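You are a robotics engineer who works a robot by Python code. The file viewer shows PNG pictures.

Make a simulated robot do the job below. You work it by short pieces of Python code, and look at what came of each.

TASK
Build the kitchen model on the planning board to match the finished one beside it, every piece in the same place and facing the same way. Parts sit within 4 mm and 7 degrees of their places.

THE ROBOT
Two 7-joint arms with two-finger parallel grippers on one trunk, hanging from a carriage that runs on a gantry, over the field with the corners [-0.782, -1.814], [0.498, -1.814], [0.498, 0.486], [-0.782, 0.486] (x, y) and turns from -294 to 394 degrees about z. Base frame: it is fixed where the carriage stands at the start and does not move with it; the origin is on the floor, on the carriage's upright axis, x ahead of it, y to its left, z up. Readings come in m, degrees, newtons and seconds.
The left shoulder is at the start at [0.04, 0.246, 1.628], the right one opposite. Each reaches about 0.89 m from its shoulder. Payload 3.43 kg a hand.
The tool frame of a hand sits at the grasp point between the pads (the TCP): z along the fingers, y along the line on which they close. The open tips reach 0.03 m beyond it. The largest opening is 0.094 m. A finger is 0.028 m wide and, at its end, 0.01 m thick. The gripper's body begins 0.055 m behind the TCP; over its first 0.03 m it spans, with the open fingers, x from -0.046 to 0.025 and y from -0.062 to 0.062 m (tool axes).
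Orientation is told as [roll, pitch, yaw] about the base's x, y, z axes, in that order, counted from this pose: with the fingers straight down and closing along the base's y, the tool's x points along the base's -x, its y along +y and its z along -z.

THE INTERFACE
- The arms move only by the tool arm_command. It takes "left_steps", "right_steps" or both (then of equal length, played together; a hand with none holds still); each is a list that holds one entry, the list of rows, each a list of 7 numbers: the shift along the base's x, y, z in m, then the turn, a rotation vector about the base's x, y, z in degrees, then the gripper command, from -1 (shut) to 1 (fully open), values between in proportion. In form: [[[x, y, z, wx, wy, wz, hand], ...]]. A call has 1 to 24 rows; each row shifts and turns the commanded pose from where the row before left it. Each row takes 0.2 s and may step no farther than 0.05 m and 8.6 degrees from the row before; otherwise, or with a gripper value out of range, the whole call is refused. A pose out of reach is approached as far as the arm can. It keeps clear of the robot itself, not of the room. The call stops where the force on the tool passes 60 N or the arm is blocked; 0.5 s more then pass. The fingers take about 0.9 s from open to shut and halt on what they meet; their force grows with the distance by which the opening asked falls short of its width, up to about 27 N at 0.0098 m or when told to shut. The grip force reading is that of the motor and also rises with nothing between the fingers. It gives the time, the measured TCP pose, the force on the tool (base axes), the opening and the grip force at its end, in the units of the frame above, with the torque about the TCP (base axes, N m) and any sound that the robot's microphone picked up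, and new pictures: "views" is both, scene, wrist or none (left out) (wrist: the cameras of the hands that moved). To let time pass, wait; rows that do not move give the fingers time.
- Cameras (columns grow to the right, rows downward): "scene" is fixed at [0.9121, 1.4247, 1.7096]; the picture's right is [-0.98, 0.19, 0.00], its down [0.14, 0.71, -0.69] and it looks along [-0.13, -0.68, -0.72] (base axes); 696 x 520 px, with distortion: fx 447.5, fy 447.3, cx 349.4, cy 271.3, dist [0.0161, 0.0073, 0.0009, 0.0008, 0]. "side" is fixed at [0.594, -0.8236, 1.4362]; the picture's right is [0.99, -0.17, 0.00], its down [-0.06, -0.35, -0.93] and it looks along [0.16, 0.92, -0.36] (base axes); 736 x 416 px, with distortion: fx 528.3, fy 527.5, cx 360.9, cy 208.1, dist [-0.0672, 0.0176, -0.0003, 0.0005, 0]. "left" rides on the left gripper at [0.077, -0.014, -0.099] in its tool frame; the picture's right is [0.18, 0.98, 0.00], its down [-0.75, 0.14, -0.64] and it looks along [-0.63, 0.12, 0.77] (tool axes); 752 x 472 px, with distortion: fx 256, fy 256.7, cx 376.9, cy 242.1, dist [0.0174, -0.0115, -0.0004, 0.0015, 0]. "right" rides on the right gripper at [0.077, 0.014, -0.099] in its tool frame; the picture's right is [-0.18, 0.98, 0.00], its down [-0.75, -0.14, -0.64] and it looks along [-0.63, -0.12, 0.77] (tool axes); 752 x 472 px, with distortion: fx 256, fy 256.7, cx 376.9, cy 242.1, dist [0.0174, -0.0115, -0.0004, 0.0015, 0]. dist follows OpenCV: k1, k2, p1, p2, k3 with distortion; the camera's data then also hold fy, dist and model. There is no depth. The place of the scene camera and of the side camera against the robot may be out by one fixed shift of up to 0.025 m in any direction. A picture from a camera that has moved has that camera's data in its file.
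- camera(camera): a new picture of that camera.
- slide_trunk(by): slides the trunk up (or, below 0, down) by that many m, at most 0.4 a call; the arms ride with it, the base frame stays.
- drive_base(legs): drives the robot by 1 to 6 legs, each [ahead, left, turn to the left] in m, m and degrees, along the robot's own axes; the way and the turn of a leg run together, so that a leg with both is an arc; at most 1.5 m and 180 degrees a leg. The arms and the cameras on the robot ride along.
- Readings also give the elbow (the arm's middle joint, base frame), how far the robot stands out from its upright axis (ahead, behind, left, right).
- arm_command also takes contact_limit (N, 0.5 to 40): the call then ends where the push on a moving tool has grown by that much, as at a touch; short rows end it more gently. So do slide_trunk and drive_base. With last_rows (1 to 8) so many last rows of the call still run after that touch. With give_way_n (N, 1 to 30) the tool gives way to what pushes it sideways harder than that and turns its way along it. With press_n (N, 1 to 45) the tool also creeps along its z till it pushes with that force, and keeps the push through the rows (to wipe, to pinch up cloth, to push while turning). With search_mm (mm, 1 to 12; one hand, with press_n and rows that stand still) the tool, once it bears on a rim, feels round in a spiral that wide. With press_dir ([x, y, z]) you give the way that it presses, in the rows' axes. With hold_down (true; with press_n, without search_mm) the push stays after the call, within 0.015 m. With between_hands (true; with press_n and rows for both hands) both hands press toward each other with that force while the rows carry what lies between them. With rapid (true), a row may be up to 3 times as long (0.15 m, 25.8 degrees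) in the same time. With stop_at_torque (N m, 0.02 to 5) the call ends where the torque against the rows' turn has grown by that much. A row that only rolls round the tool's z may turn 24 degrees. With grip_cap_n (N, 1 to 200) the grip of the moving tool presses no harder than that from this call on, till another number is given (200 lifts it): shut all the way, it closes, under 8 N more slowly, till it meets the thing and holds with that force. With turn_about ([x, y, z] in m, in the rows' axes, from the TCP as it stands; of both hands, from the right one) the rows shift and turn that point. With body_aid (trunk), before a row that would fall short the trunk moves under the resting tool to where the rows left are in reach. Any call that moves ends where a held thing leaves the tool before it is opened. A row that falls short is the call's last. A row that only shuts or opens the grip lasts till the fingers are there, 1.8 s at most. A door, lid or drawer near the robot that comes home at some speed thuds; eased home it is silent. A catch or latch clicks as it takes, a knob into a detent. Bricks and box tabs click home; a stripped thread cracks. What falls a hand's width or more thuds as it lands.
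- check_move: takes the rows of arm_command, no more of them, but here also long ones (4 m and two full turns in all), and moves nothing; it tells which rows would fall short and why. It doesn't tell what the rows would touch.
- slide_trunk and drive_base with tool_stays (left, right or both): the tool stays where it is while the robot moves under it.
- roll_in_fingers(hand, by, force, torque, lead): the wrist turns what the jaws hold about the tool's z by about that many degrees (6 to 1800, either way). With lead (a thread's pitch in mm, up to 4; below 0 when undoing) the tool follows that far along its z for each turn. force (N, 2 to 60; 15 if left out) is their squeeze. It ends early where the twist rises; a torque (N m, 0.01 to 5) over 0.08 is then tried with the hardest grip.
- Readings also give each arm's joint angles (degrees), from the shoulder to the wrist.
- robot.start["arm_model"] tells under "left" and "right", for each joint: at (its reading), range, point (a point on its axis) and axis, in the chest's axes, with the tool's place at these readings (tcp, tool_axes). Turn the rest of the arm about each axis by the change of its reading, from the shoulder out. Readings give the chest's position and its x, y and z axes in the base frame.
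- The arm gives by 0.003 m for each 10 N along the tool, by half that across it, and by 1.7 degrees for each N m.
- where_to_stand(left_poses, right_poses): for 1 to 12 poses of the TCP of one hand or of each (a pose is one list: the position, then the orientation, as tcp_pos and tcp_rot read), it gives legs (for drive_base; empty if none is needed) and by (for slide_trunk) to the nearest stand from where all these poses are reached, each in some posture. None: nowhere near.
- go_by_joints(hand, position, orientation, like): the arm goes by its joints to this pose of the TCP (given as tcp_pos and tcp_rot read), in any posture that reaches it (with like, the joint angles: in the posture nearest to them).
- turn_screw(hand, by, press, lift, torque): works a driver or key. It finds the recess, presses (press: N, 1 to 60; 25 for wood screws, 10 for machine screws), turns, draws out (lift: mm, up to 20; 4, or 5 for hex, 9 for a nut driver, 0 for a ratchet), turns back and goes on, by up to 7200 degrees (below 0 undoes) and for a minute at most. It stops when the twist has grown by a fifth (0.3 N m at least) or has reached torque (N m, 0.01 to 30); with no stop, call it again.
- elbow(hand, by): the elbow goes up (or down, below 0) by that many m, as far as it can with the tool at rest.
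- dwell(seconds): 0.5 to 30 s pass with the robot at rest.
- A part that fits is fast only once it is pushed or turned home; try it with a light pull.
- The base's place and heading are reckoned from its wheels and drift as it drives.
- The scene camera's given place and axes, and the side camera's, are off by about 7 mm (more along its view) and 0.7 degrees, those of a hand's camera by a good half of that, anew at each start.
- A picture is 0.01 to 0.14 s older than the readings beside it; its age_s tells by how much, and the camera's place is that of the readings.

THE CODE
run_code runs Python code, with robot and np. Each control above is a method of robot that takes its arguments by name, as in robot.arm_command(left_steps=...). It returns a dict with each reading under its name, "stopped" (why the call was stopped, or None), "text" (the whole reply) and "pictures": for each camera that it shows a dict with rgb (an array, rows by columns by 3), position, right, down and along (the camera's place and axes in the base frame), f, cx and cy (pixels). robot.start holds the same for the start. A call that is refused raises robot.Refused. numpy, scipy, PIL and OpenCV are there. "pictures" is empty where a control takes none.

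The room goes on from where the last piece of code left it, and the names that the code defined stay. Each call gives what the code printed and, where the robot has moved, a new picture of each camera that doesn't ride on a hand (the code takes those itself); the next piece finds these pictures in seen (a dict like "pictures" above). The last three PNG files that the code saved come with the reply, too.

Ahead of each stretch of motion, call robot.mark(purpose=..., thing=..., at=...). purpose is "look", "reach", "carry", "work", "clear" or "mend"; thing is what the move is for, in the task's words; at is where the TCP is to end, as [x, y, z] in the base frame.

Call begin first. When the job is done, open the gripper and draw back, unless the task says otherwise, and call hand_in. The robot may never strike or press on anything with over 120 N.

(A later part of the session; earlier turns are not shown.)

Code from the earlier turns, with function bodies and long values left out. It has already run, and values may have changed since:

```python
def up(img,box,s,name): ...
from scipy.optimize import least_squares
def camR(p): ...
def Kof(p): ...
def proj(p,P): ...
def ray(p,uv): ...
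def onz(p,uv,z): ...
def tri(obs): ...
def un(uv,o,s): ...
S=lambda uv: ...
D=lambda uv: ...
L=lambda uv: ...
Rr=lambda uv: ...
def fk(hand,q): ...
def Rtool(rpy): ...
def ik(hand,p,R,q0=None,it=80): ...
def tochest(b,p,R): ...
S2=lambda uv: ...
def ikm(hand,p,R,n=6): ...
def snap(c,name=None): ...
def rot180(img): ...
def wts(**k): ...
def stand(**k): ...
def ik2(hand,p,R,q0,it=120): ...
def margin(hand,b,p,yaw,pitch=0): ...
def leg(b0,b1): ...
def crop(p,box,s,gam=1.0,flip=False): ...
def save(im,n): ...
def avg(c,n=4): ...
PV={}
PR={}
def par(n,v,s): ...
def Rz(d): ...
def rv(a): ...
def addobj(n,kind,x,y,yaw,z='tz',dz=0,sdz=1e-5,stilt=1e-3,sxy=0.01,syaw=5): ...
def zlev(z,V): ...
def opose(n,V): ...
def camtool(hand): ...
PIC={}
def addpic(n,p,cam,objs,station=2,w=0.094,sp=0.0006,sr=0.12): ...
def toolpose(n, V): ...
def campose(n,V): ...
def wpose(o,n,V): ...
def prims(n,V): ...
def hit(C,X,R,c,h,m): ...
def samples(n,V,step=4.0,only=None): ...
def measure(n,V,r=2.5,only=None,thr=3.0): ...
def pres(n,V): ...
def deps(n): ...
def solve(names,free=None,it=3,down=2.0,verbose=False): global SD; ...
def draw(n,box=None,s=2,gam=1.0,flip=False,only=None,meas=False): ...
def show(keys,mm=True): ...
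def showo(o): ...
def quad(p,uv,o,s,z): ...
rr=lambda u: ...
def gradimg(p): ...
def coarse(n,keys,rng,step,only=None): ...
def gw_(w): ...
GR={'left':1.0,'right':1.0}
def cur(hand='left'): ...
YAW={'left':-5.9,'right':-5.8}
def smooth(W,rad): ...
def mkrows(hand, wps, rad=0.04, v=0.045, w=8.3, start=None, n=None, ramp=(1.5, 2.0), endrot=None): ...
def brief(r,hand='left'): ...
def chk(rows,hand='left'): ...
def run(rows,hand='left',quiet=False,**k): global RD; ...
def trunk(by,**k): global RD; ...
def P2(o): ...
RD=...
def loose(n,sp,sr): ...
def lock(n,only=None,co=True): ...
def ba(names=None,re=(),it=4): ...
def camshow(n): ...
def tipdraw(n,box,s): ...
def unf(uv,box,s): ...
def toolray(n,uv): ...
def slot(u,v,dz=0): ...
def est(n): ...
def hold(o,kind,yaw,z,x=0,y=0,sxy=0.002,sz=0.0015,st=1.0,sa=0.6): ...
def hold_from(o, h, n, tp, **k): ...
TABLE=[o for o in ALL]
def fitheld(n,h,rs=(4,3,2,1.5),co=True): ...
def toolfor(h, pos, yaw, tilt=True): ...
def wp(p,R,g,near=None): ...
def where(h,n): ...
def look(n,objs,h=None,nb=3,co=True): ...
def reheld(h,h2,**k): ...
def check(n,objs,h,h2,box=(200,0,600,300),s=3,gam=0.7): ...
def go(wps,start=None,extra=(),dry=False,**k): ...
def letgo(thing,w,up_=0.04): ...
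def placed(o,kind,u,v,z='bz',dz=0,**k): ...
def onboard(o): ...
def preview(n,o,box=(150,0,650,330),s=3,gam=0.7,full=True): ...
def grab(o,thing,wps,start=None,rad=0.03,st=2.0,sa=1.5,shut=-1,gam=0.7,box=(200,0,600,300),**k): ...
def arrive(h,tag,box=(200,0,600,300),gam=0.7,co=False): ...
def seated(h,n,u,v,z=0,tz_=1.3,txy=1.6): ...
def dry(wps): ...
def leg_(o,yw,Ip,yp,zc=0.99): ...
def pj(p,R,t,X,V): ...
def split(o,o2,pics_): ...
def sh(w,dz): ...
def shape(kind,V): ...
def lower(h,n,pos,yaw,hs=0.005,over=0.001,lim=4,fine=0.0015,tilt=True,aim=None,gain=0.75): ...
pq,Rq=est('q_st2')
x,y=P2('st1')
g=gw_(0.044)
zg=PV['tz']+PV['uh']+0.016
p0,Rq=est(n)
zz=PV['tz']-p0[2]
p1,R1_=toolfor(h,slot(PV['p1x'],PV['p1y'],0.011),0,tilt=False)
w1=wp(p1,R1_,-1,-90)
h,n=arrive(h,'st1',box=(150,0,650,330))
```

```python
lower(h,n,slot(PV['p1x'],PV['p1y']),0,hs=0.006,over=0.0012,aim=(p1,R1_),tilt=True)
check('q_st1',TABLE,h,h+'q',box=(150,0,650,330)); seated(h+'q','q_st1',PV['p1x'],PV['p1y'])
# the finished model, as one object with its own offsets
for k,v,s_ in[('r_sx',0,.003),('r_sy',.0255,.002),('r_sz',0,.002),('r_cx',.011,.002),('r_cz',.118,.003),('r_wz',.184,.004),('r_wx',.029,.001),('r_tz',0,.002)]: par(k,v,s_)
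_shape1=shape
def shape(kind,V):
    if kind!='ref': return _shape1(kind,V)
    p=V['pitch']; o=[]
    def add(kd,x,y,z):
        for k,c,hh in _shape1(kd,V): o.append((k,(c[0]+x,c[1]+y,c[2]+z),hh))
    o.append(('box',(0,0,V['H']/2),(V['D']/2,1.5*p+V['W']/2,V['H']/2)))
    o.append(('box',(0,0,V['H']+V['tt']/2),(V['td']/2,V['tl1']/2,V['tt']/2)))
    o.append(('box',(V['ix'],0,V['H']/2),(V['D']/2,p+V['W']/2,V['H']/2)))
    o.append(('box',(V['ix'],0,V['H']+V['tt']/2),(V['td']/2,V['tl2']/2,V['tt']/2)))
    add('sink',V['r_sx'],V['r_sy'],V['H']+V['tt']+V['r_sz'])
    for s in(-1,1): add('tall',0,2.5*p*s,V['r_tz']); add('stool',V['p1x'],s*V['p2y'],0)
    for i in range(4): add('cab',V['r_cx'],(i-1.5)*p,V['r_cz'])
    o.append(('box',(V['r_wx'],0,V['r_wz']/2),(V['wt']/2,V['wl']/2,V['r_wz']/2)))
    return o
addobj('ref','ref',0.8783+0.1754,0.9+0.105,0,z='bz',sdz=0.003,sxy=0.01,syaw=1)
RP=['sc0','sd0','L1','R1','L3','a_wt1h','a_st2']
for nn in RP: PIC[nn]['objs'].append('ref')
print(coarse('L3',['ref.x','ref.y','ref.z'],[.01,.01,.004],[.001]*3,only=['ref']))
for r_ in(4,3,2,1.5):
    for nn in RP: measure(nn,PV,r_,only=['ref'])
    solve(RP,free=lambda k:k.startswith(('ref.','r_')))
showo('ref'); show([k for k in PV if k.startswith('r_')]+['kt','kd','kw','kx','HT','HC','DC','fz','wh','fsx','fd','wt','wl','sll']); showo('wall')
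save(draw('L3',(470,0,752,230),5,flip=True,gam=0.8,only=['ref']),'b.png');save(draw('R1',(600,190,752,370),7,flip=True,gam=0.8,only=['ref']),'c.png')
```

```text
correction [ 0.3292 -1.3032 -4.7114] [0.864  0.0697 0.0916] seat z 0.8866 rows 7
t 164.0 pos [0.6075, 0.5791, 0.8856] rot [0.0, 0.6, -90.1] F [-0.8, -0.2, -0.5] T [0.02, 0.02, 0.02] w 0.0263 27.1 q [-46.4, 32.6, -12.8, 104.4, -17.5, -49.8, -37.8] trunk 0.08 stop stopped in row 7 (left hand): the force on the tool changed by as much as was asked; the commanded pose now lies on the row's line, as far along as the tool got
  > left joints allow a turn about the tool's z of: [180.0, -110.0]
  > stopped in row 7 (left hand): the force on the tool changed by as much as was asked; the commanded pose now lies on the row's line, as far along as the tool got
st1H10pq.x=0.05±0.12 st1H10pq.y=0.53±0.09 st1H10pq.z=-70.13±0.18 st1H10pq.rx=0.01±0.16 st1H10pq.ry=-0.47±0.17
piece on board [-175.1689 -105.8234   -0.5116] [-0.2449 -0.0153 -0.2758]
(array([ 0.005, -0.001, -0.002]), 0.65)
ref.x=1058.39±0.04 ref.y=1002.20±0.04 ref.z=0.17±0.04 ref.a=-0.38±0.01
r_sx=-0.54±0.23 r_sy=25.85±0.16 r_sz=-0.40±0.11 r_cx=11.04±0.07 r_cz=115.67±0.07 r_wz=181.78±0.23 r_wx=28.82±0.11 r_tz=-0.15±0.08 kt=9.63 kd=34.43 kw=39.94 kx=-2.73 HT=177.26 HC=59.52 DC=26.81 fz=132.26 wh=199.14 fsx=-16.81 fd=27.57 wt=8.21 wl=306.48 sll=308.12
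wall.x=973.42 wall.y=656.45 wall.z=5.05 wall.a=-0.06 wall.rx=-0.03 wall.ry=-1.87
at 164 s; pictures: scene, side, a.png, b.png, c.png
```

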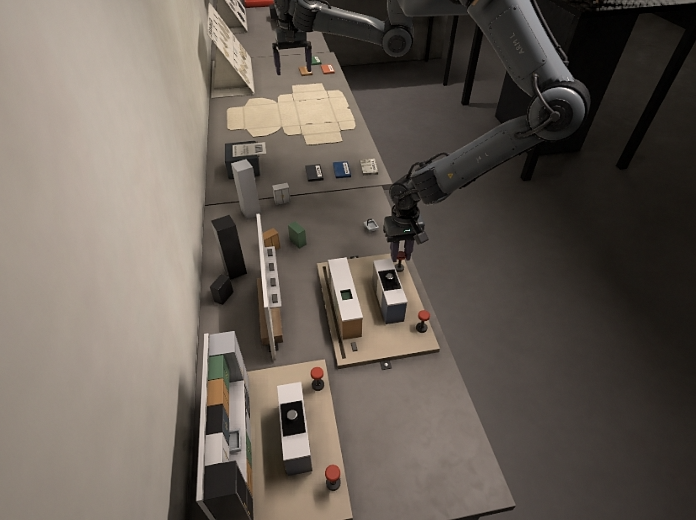

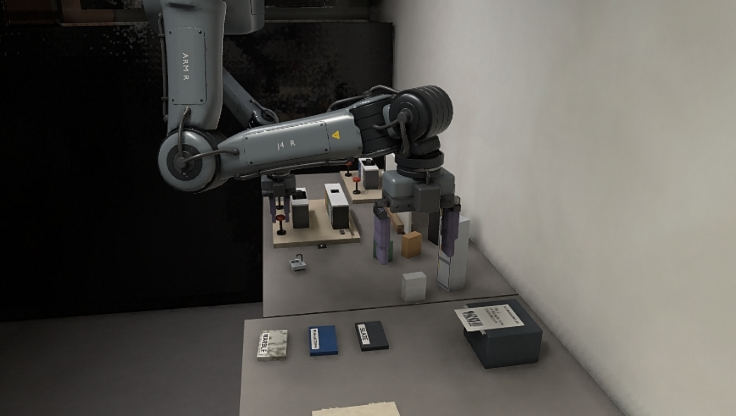

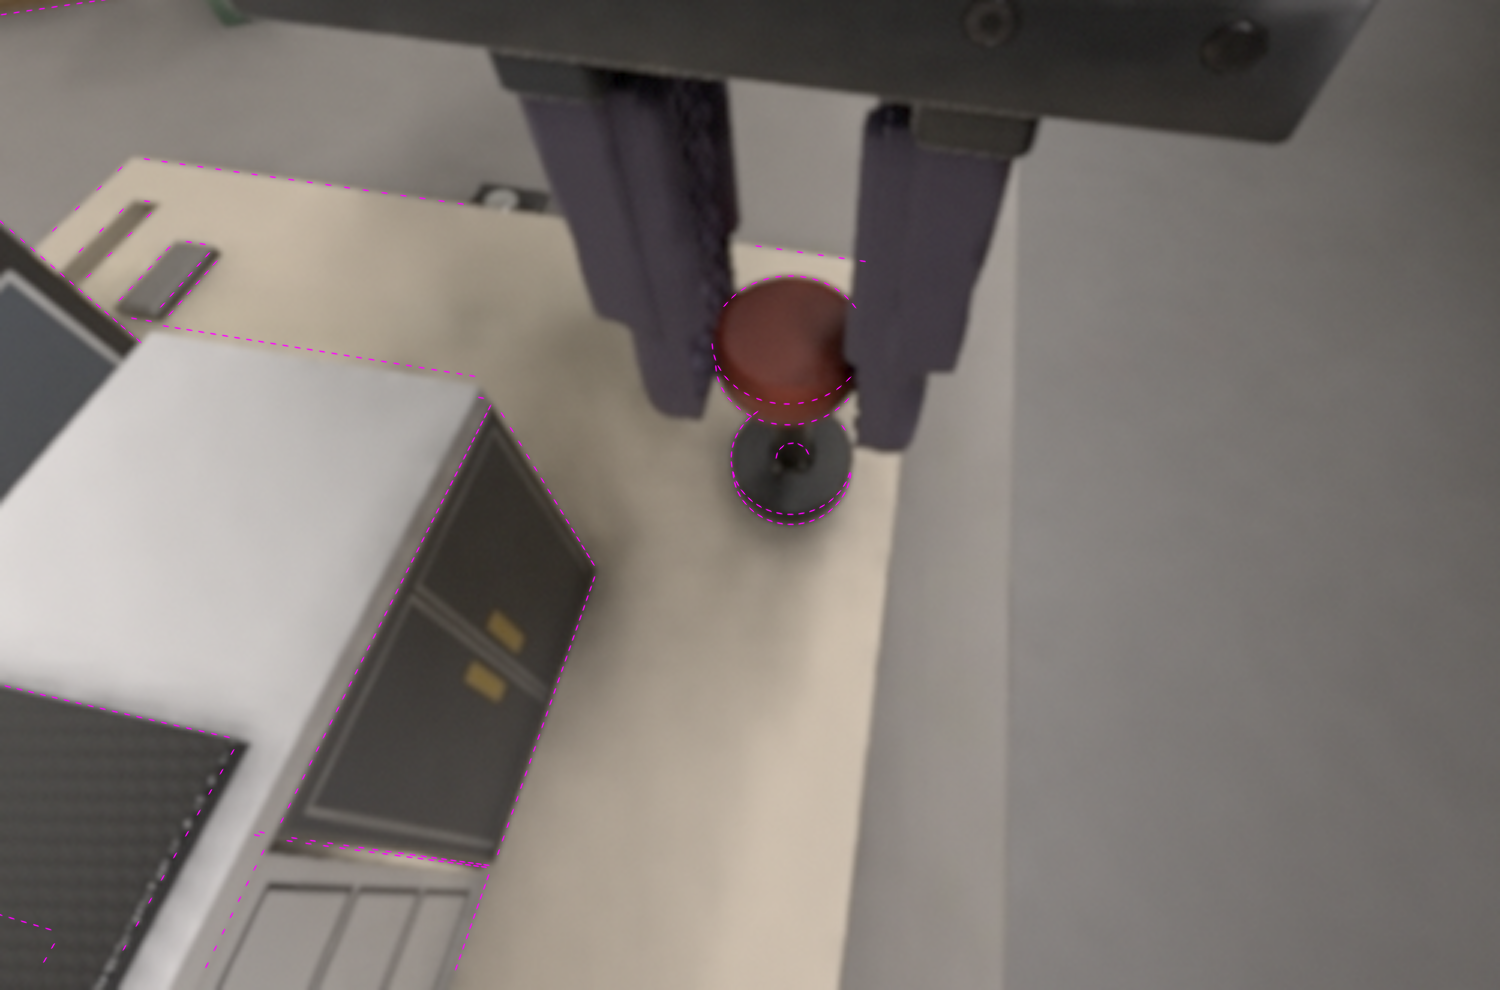

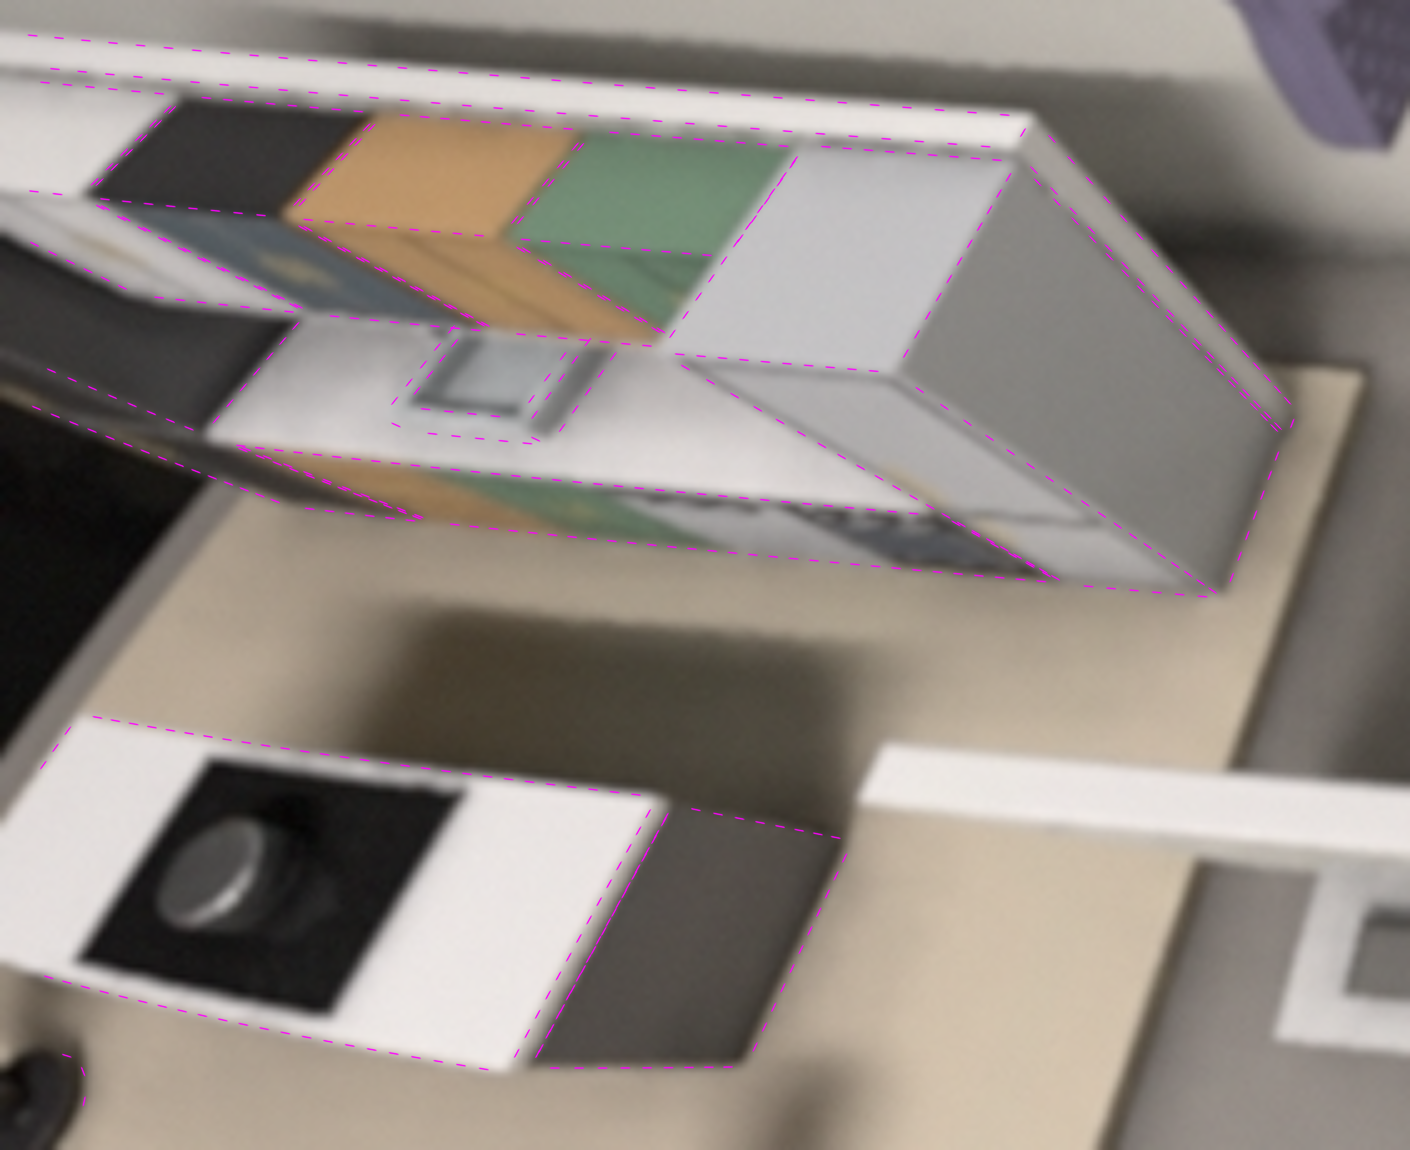

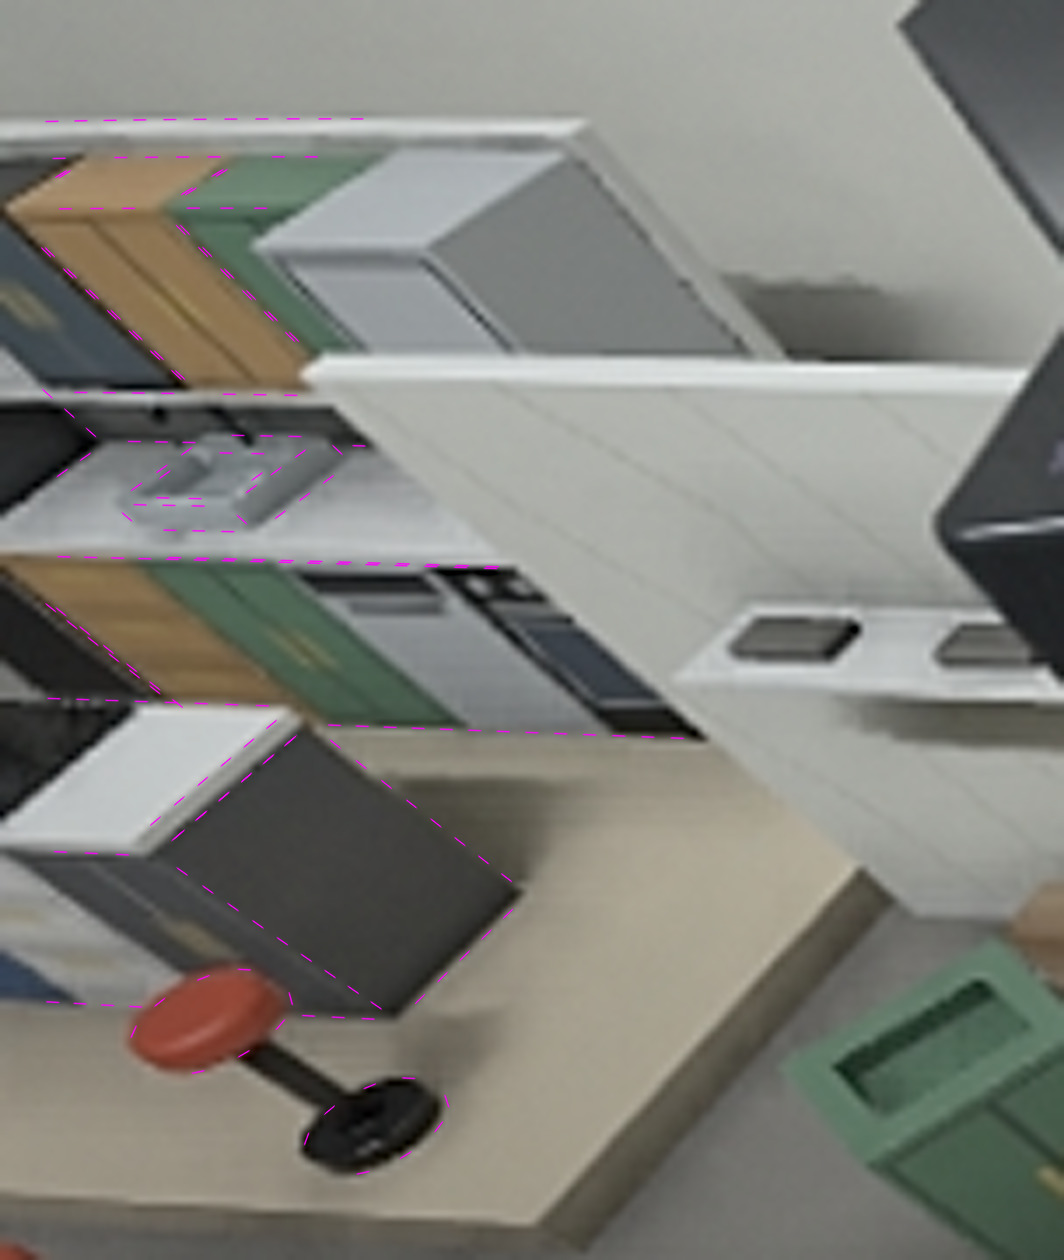

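```python
for nn in RP: PIC[nn]['obs']=[g_ for g_ in PIC[nn]['obs'] if g_['o']!='ref']; PIC[nn]['objs'].remove('ref')
pq,Rq=est('q_st1')
letgo('stool',0.044,0.035); placed('st1P','stool',PV['p1x']+0.0002,PV['p1y']-0.0004,syaw=1e-5)
showo('sink')
x,y=P2('sink'); a=PV['sink.a']; g=gw_(0.058); zg=PV['tz']+PV['sink.z']+0.0315
robot.mark(purpose='reach',thing='sink',at=[x,y,zg])
go([[pq[0]+0.008,pq[1]-0.05,0.925,-65,gw_(0.05)],[x,y,0.905,a-3,g],[x,y,zg+0.032,a,g]],start=(pq+[0,0,0.035],Rq),rad=0.025)
look('a_sink',TABLE); ba(re=['a_sink'],it=3); showo('sink'); show(['kt','kd','kw','kx','khd','khw']); save(draw('a_sink',(250,60,550,300),4,flip=True,gam=0.8),'c.png')
```

```text
sink.x=641.53 sink.y=382.93 sink.z=8.02 sink.a=12.17
t 169.1 pos [0.6418, 0.3823, 0.8737] rot [0.0, 0.8, 12.3] F [0.6, -0.8, -0.4] T [0.04, 0.05, 0.03] w 0.0584 0.1 q [-36.7, -3.8, -22.5, 95.2, 30.9, -58.3, 7.7] trunk 0.08 stop None
  > left joints allow a turn about the tool's z of: [360.0, -10.0]
sink.x=641.76±0.19 sink.y=382.87±0.20 sink.z=8.03±0.15 sink.a=12.19±0.13
kt=9.58±0.10 kd=34.15±0.10 kw=39.97±0.08 kx=-2.94±0.06 khd=22.20±0.11 khw=32.13±0.12
at 169 s; pictures: scene, side, c.png
```

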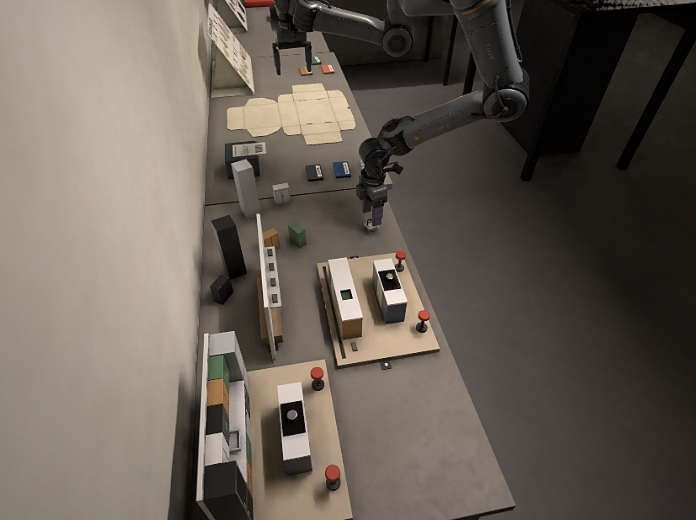

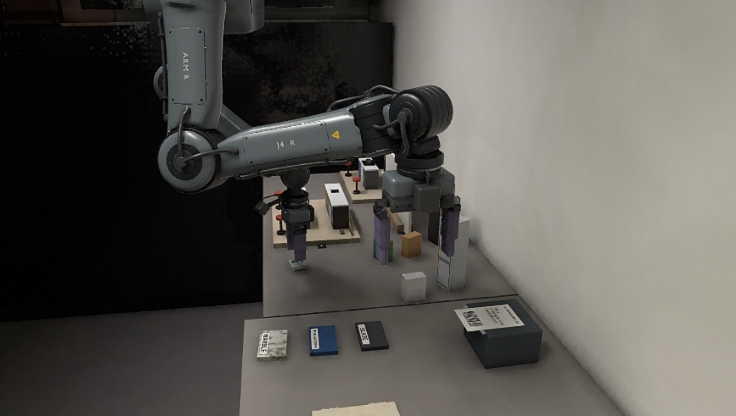

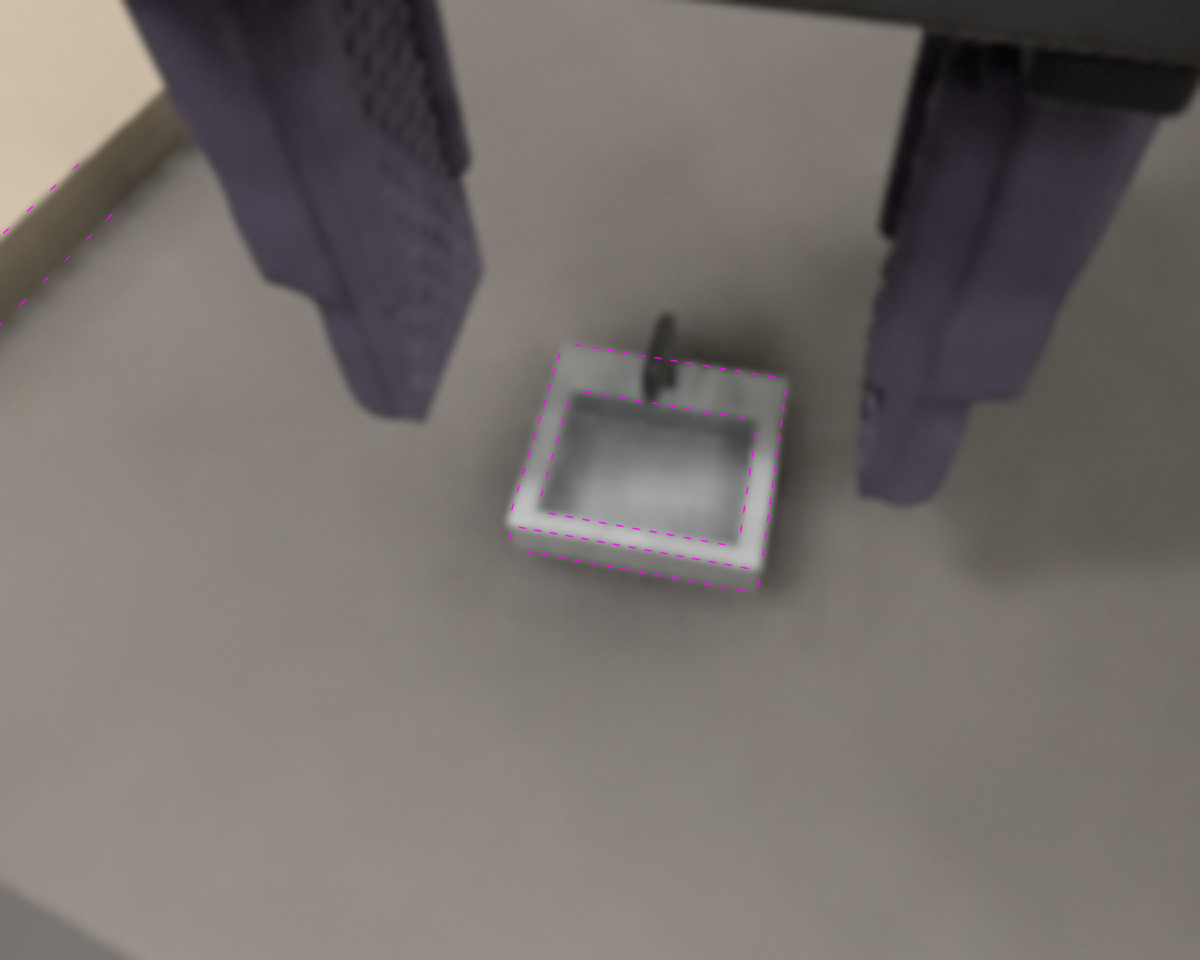

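```python
x,y=P2('sink'); a=PV['sink.a']; zg=PV['tz']+PV['sink.z']+0.0315
h,n=grab('sink','sink',[[x,y,zg+0.015,a,g],[x,y,zg,a,g]],start=est('a_sink'),v=0.018,st=1.0,sa=1.5,box=(250,60,550,300))
assert 0.036<RD['left_grip_width']<0.043
p0,Rq=est(n); onboard('wt1P')
R_,t_=opose('wt1P',PV); HOLE=t_+R_@[0,0.0255,PV['tt']]
p1,R1_=toolfor(h,HOLE+[0,0,0.017],PV['wt1P.a'],tilt=False); w1=wp(p1,R1_,-1,0)
robot.mark(purpose='carry',thing='sink',at=list(p1-[0,0,0.017]))
go([[p0[0]+0.003,p0[1]+0.005,0.91,YAW['left']-1,-1],[0.72,0.51,0.96,5,-1],[p1[0]-0.002,p1[1]-0.005,0.96]+w1[3:],w1],rad=[0.04,0.06,0.015],start=est(n),v=0.042)
h,n=arrive(h,'sink',box=(150,0,650,330))
```

```text
t 171.2 pos [0.6417, 0.3834, 0.8395] rot [-0.3, -0.3, 12.2] F [0.2, -0.3, -0.1] T [0.0, 0.03, 0.01] w 0.0396 26.7 q [-34.8, -5.5, -19.1, 88.2, 25.6, -52.9, 10.2] trunk 0.08 stop None
  > left joints allow a turn about the tool's z of: [360.0, 0.0]
sinkH11.x=0.71±0.21 sinkH11.y=0.33±0.13 sinkH11.z=-32.85±0.32 sinkH11.a=0.66±0.32 sinkH11.rx=-0.45±0.59 sinkH11.ry=-0.55±0.32
wt1P [ 0.91  0.38 69.97] [ 0.14 -0.27  0.24]
t 175.0 pos [0.7837, 0.7118, 0.9426] rot [0.0, -0.2, -0.7] F [0.4, 0.4, -0.3] T [0.0, 0.01, 0.03] w 0.0395 27.2 q [-13.0, -5.7, 47.5, 95.6, -38.2, -80.4, -4.4] trunk 0.08 stop None
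  > left joints allow a turn about the tool's z of: [260.0, -170.0]
sinkH11p.x=0.25±0.21 sinkH11p.y=0.18±0.14 sinkH11p.z=-32.17±0.32 sinkH11p.a=0.56±0.35 sinkH11p.rx=-0.54±0.62 sinkH11p.ry=-0.30±0.36
piece on board [ 0.3122 25.1441 94.1444] [-0.0525 -0.3893 -0.1981]
at 175 s; pictures: scene, side, b.png, a.png
```

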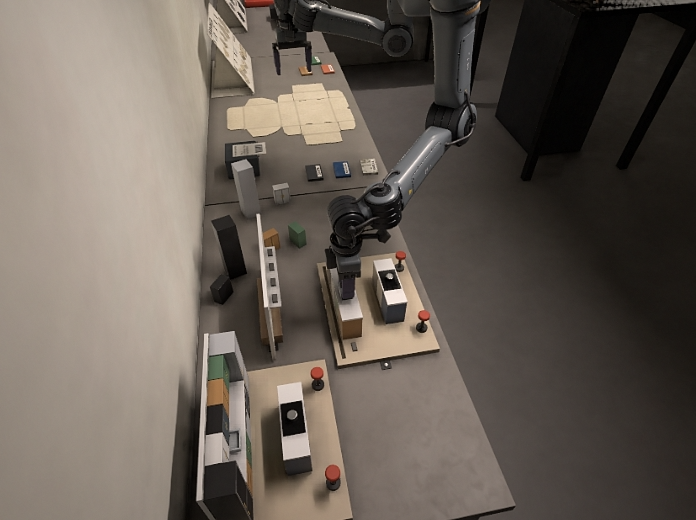

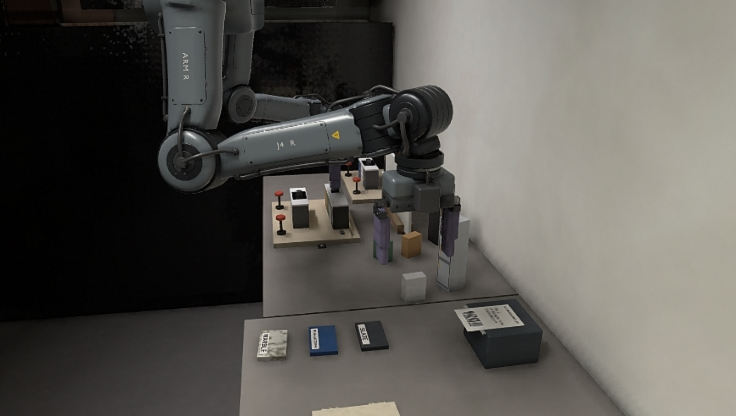

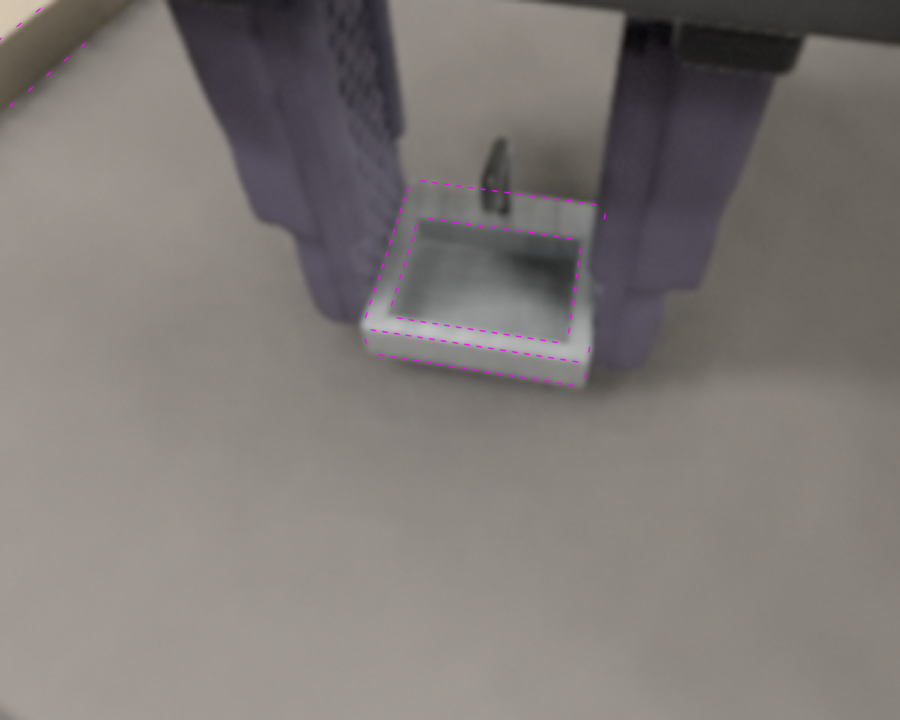

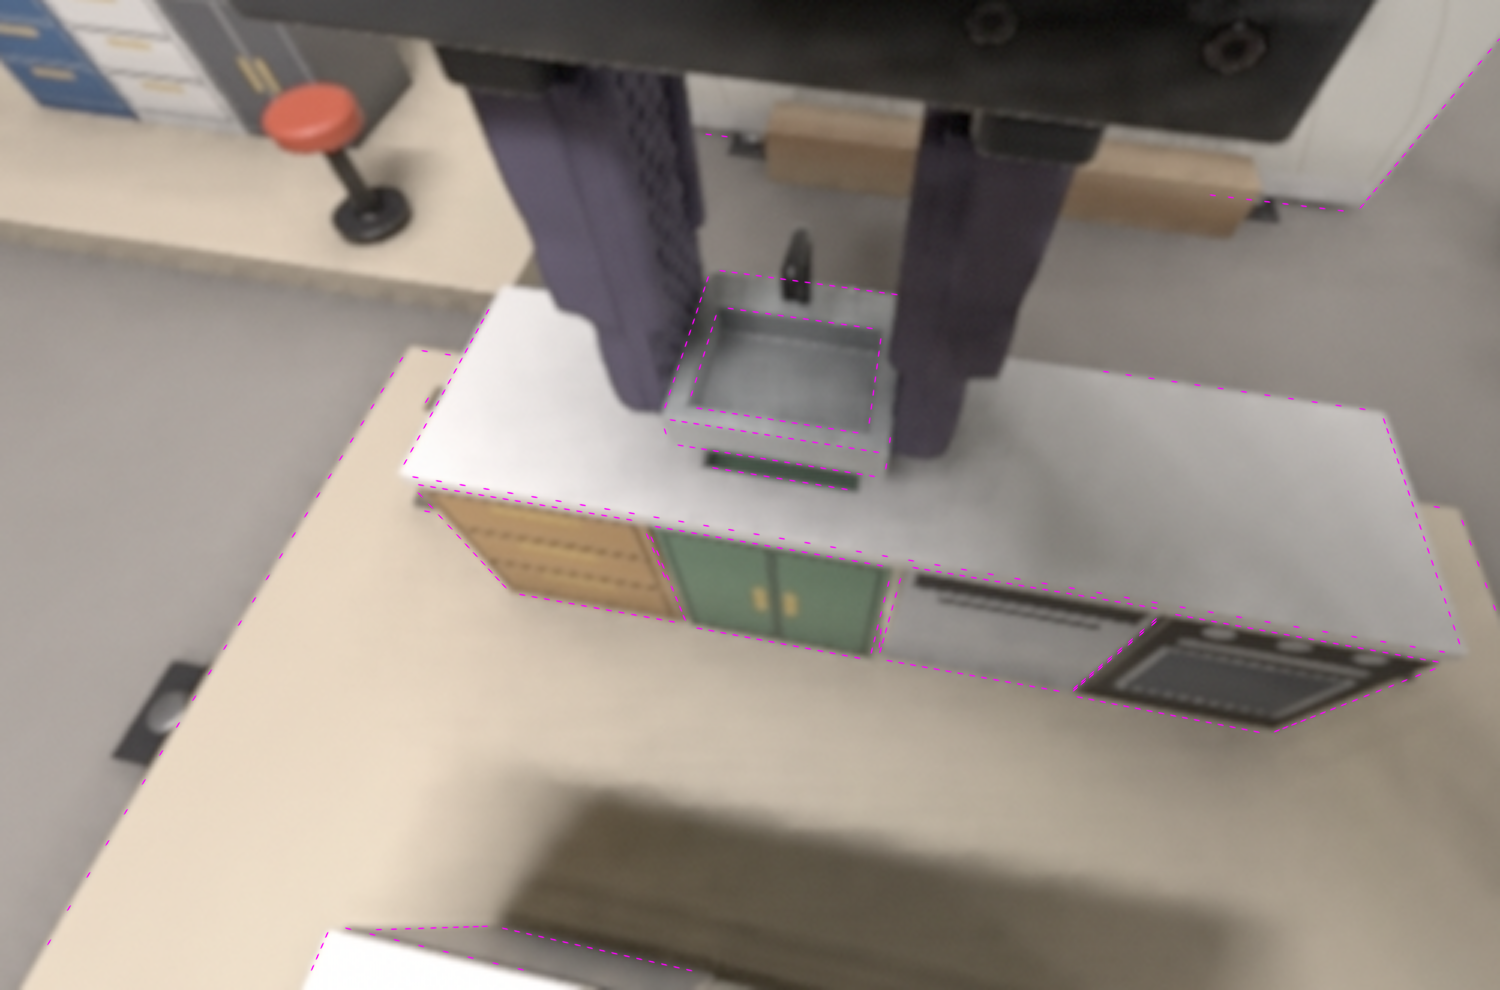

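```python
for o in('wt1P','wt2P'): PR[o+'.z']=(0,0.0002)
PR['tt']=(0.0055,0.001); PR['td']=(0.0485,0.0005);PR['td2']=(0.0485,0.0005)
ba(re=[n],it=3); onboard('wt1P');onboard('wt2P');onboard('hobP'); show(['tt','td','H','tl1','hd','hw','h1x']); print(where(h,n))
R_,t_=opose('wt1P',PV); HOLE2=t_+R_@[0,0.0255,PV['tt']]; print(HOLE2-HOLE)
lower(h,n,HOLE2,PV['wt1P.a'],hs=0.010,over=0.0015,fine=0.002,tilt=False,aim=(p1,R1_))
check('q_sink',TABLE,h,h+'q',box=(150,0,650,330))
```

```text
wt1P [ 0.71  0.44 71.09] [ 0.09 -0.23  0.17]
wt2P [-114.68    0.36   71.55] [ 0.06 -0.15 -0.01]
hobP [-114.27    0.58   77.44] [ 0.11 -0.36 -0.4 ]
tt=4.95±0.14 td=49.44±0.06 H=71.41±0.08 tl1=203.30±0.16 hd=25.58±0.05 hw=31.99±0.05 h1x=-0.03±0.03
(array([ 0.3446, 25.2997, 94.1531]), array([-0.1292, -0.3908, -0.3207]))
[-0.0001  0.      0.    ]
correction [ 0.3192  0.6099 -8.0364] [-0.1843  0.0163  0.1904] seat z 0.9249 rows 8
t 176.4 pos [0.7848, 0.7122, 0.9322] rot [0.0, -0.2, -0.7] F [0.2, 0.2, 1.1] T [0.0, -0.02, 0.0] w 0.0395 26.3 q [-13.7, -3.7, 45.6, 93.3, -38.6, -78.3, -2.0] trunk 0.081 stop stopped in row 5 (left hand): the force on the tool changed by as much as was asked; the commanded pose now lies on the row's line, as far along as the tool got
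  > left joints allow a turn about the tool's z of: [260.0, -150.0]
  > stopped in row 5 (left hand): the force on the tool changed by as much as was asked; the commanded pose now lies on the row's line, as far along as the tool got
sinkH11pq.x=0.97±0.27 sinkH11pq.y=0.43±0.15 sinkH11pq.z=-33.02±0.39 sinkH11pq.a=0.85±0.38 sinkH11pq.rx=-0.31±0.66 sinkH11pq.ry=-1.13±0.41
piece on board [ 2.1818 26.2039 83.0177] [ 0.2012 -1.139  -0.2434]
at 176 s; pictures: scene, side, a.png
```

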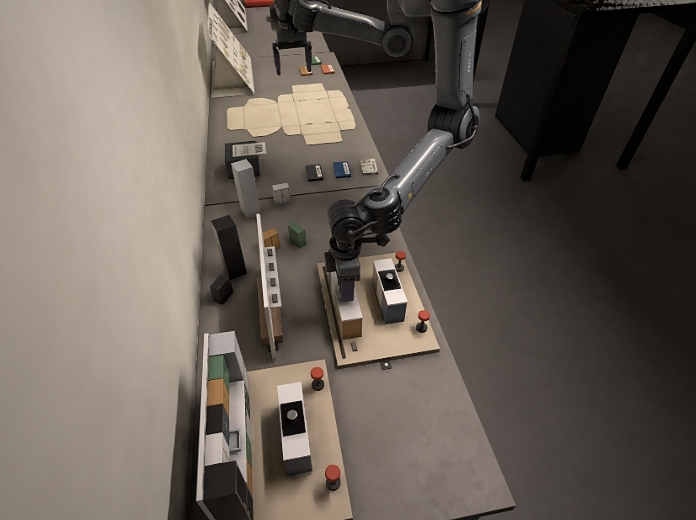

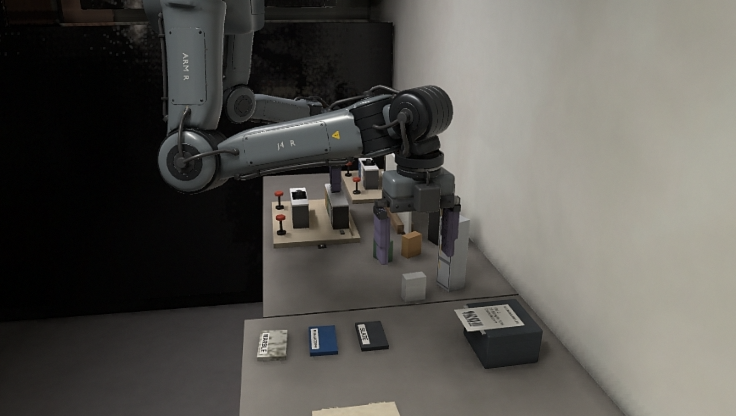

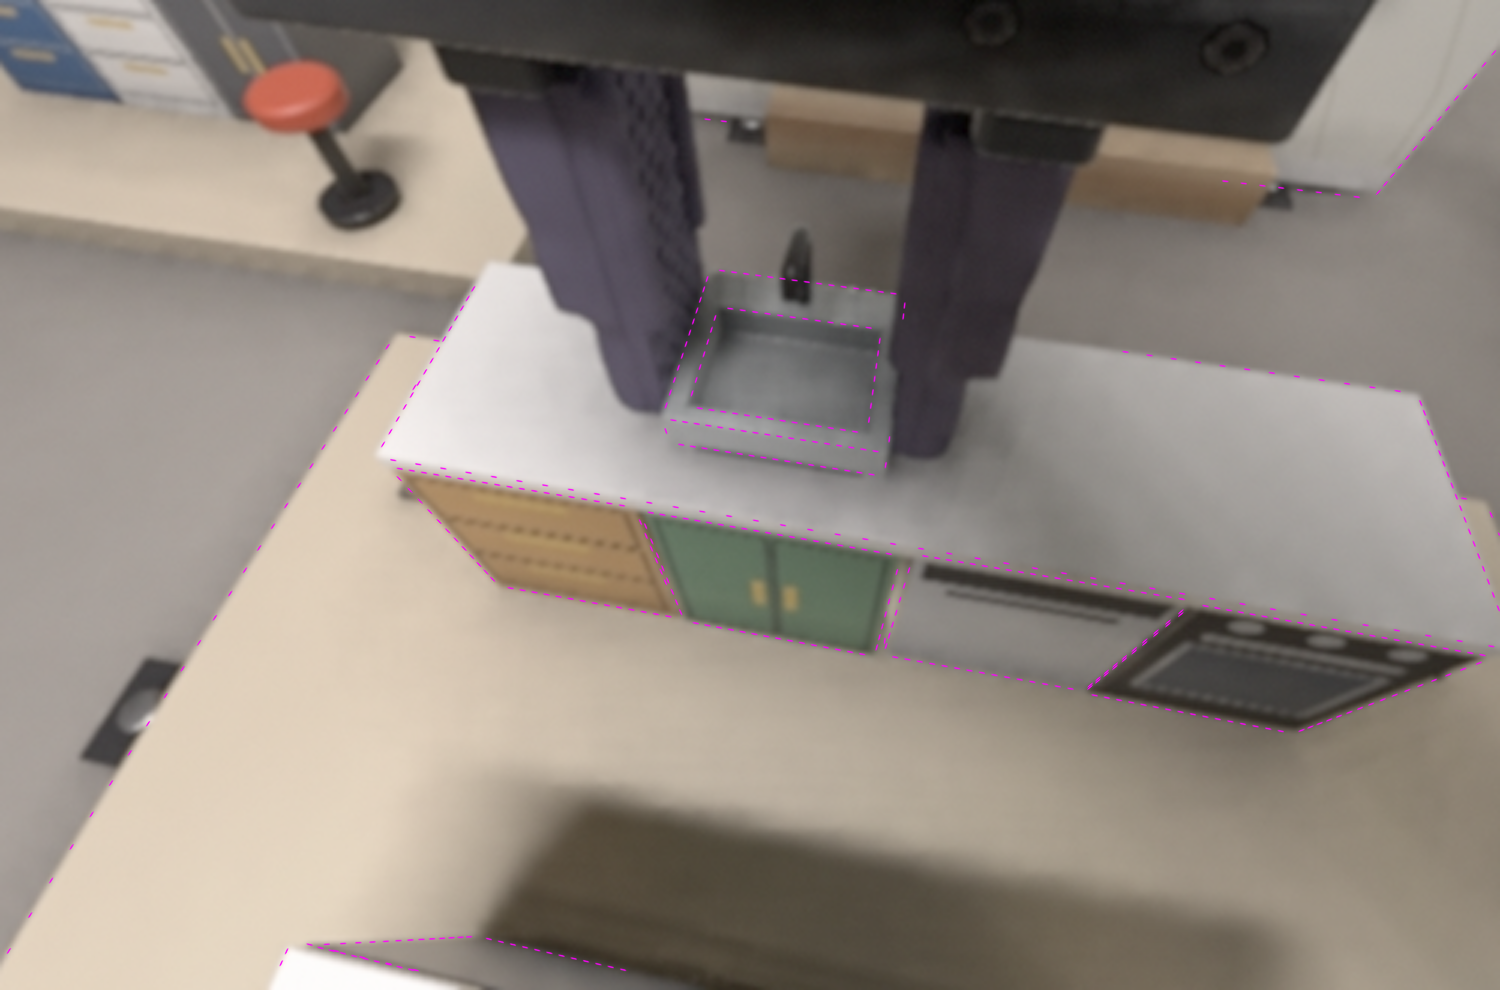

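```python
def wray(n,uv):
    p=PIC[n]; Rc,C=campose(n,PV)
    f=lambda ab:(pj(p,np.eye(3),np.zeros(3),np.array([[ab[0],ab[1],1.]]),PV)[0]-uv)
    ab=least_squares(f,[(uv[0]-p['cx'])/p['f'],(uv[1]-p['cy'])/p['f']]).x
    return C,Rc.T@np.r_[ab,1]
def onb(n,uv,z):
    Rb,tb=opose('board',PV); C,d=wray(n,uv); X=C+d*(tb[2]+z-C[2])/d[2]; return np.round(Rb.T@(X-tb)*1000,2)
bx=(150,0,650,330)
for uv in((702,467),(859,491)): print('hole front',onb('p_sink',unf(uv,bx,3),PV['H']+PV['tt']))
zz=PV['tz']+PV['sink.z']-est('g_sink11')[0][2]; print('held z',zz,est('g_sink11')[0],P2('sink'))
for hh,nn in((h,'p_sink'),(h+'q','q_sink')):
    PV[hh+'.z']=zz; PR[hh+'.z']=(zz,0.0002); PR[hh+'.ry']=(0,0.4); fitheld(nn,hh,co=False,rs=(2,1.5)); print(where(hh,nn))
save(np.hstack([draw('p_sink',(330,150,450,260),6,flip=True,gam=1),draw('q_sink',(330,150,450,260),6,flip=True,gam=1)]),'a.png')
```

```text
hole front [-12.49  41.94  76.36]
hole front [-12.17   9.5   76.36]
held z -0.03190643385398262 [0.6414 0.3836 0.8407] [0.6418 0.3828]
sinkH11p.x=0.06±0.12 sinkH11p.y=0.11±0.12 sinkH11p.z=-31.93±0.17 sinkH11p.a=0.46±0.34 sinkH11p.rx=-0.75±0.59 sinkH11p.ry=-0.13±0.27
(array([ 0.1682, 25.2305, 94.3848]), array([-0.1954, -0.1419, -0.5034]))
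sinkH11pq.x=0.22±0.13 sinkH11pq.y=0.17±0.12 sinkH11pq.z=-32.02±0.18 sinkH11pq.a=0.64±0.36 sinkH11pq.rx=-0.88±0.62 sinkH11pq.ry=-0.24±0.28
(array([ 1.5533, 25.9861, 83.8534]), array([ 0.0478, -0.4226, -0.6651]))
at 176 s; pictures: a.png
```

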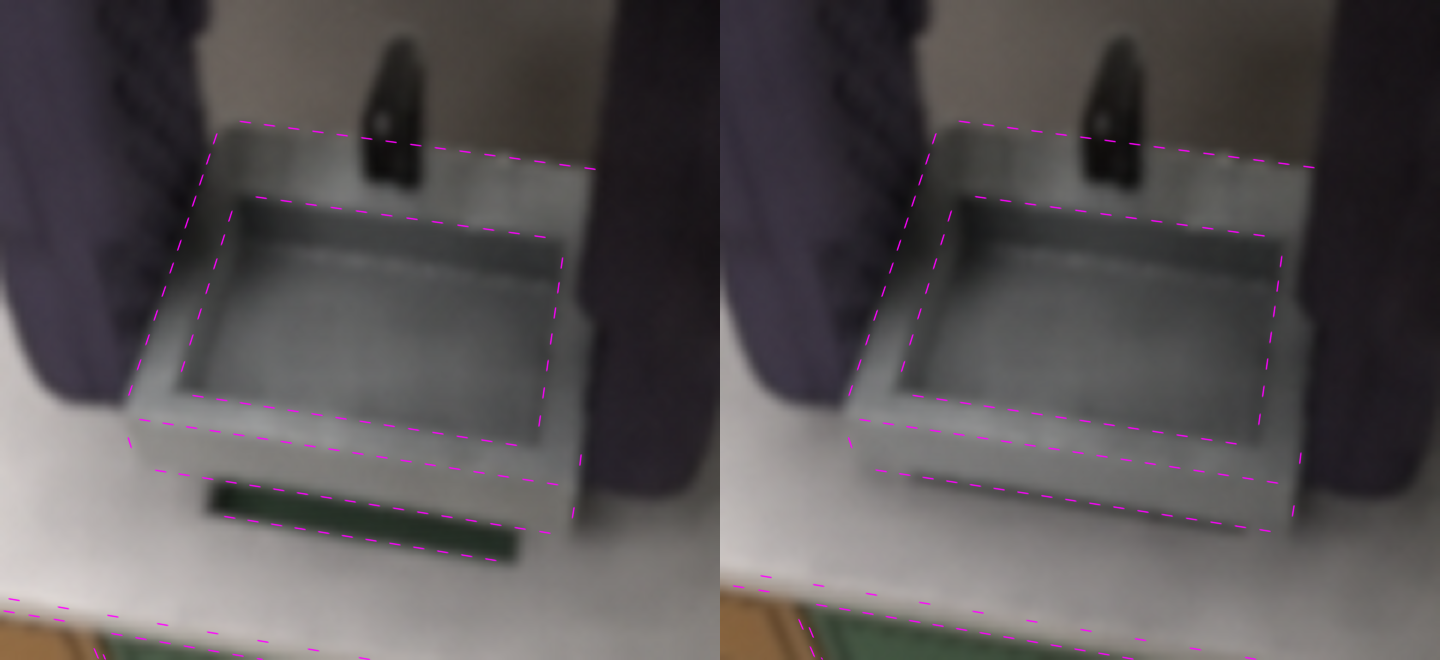

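```python
gq=GR['left']
robot.mark(purpose='carry',thing='sink',at=[0.7836,0.7122,0.925])
run([[-0.0012,-0.0002,0.0004,0,0,0,gq],[0,0,0,0,0,0,gq]]+[[0,0,-0.0016,0,0,0,gq]]*6,contact_limit=4)
check('q_sink2',TABLE,h+'q',h+'r',box=(150,0,650,330))
```

```text
t 178.7 pos [0.784, 0.7128, 0.925] rot [0.0, -0.2, -0.7] F [0.7, -0.2, 1.4] T [0.0, -0.01, 0.03] w 0.0395 26.9 q [-14.2, -3.0, 44.6, 92.1, -37.8, -77.0, -1.8] trunk 0.081 stop stopped in row 8 (left hand): the force on the tool changed by as much as was asked; the commanded pose now lies on the row's line, as far along as the tool got
  > left joints allow a turn about the tool's z of: [260.0, -130.0]
  > stopped in row 8 (left hand): the force on the tool changed by as much as was asked; the commanded pose now lies on the row's line, as far along as the tool got
sinkH11pr.x=0.13±0.13 sinkH11pr.y=0.17±0.12 sinkH11pr.z=-32.02±0.17 sinkH11pr.a=0.52±0.34 sinkH11pr.rx=-0.80±0.60 sinkH11pr.ry=-0.31±0.27
piece on board [ 0.2171 26.2302 77.3268] [-0.0648 -0.474  -0.5998]
at 179 s; pictures: scene, side, a.png
```

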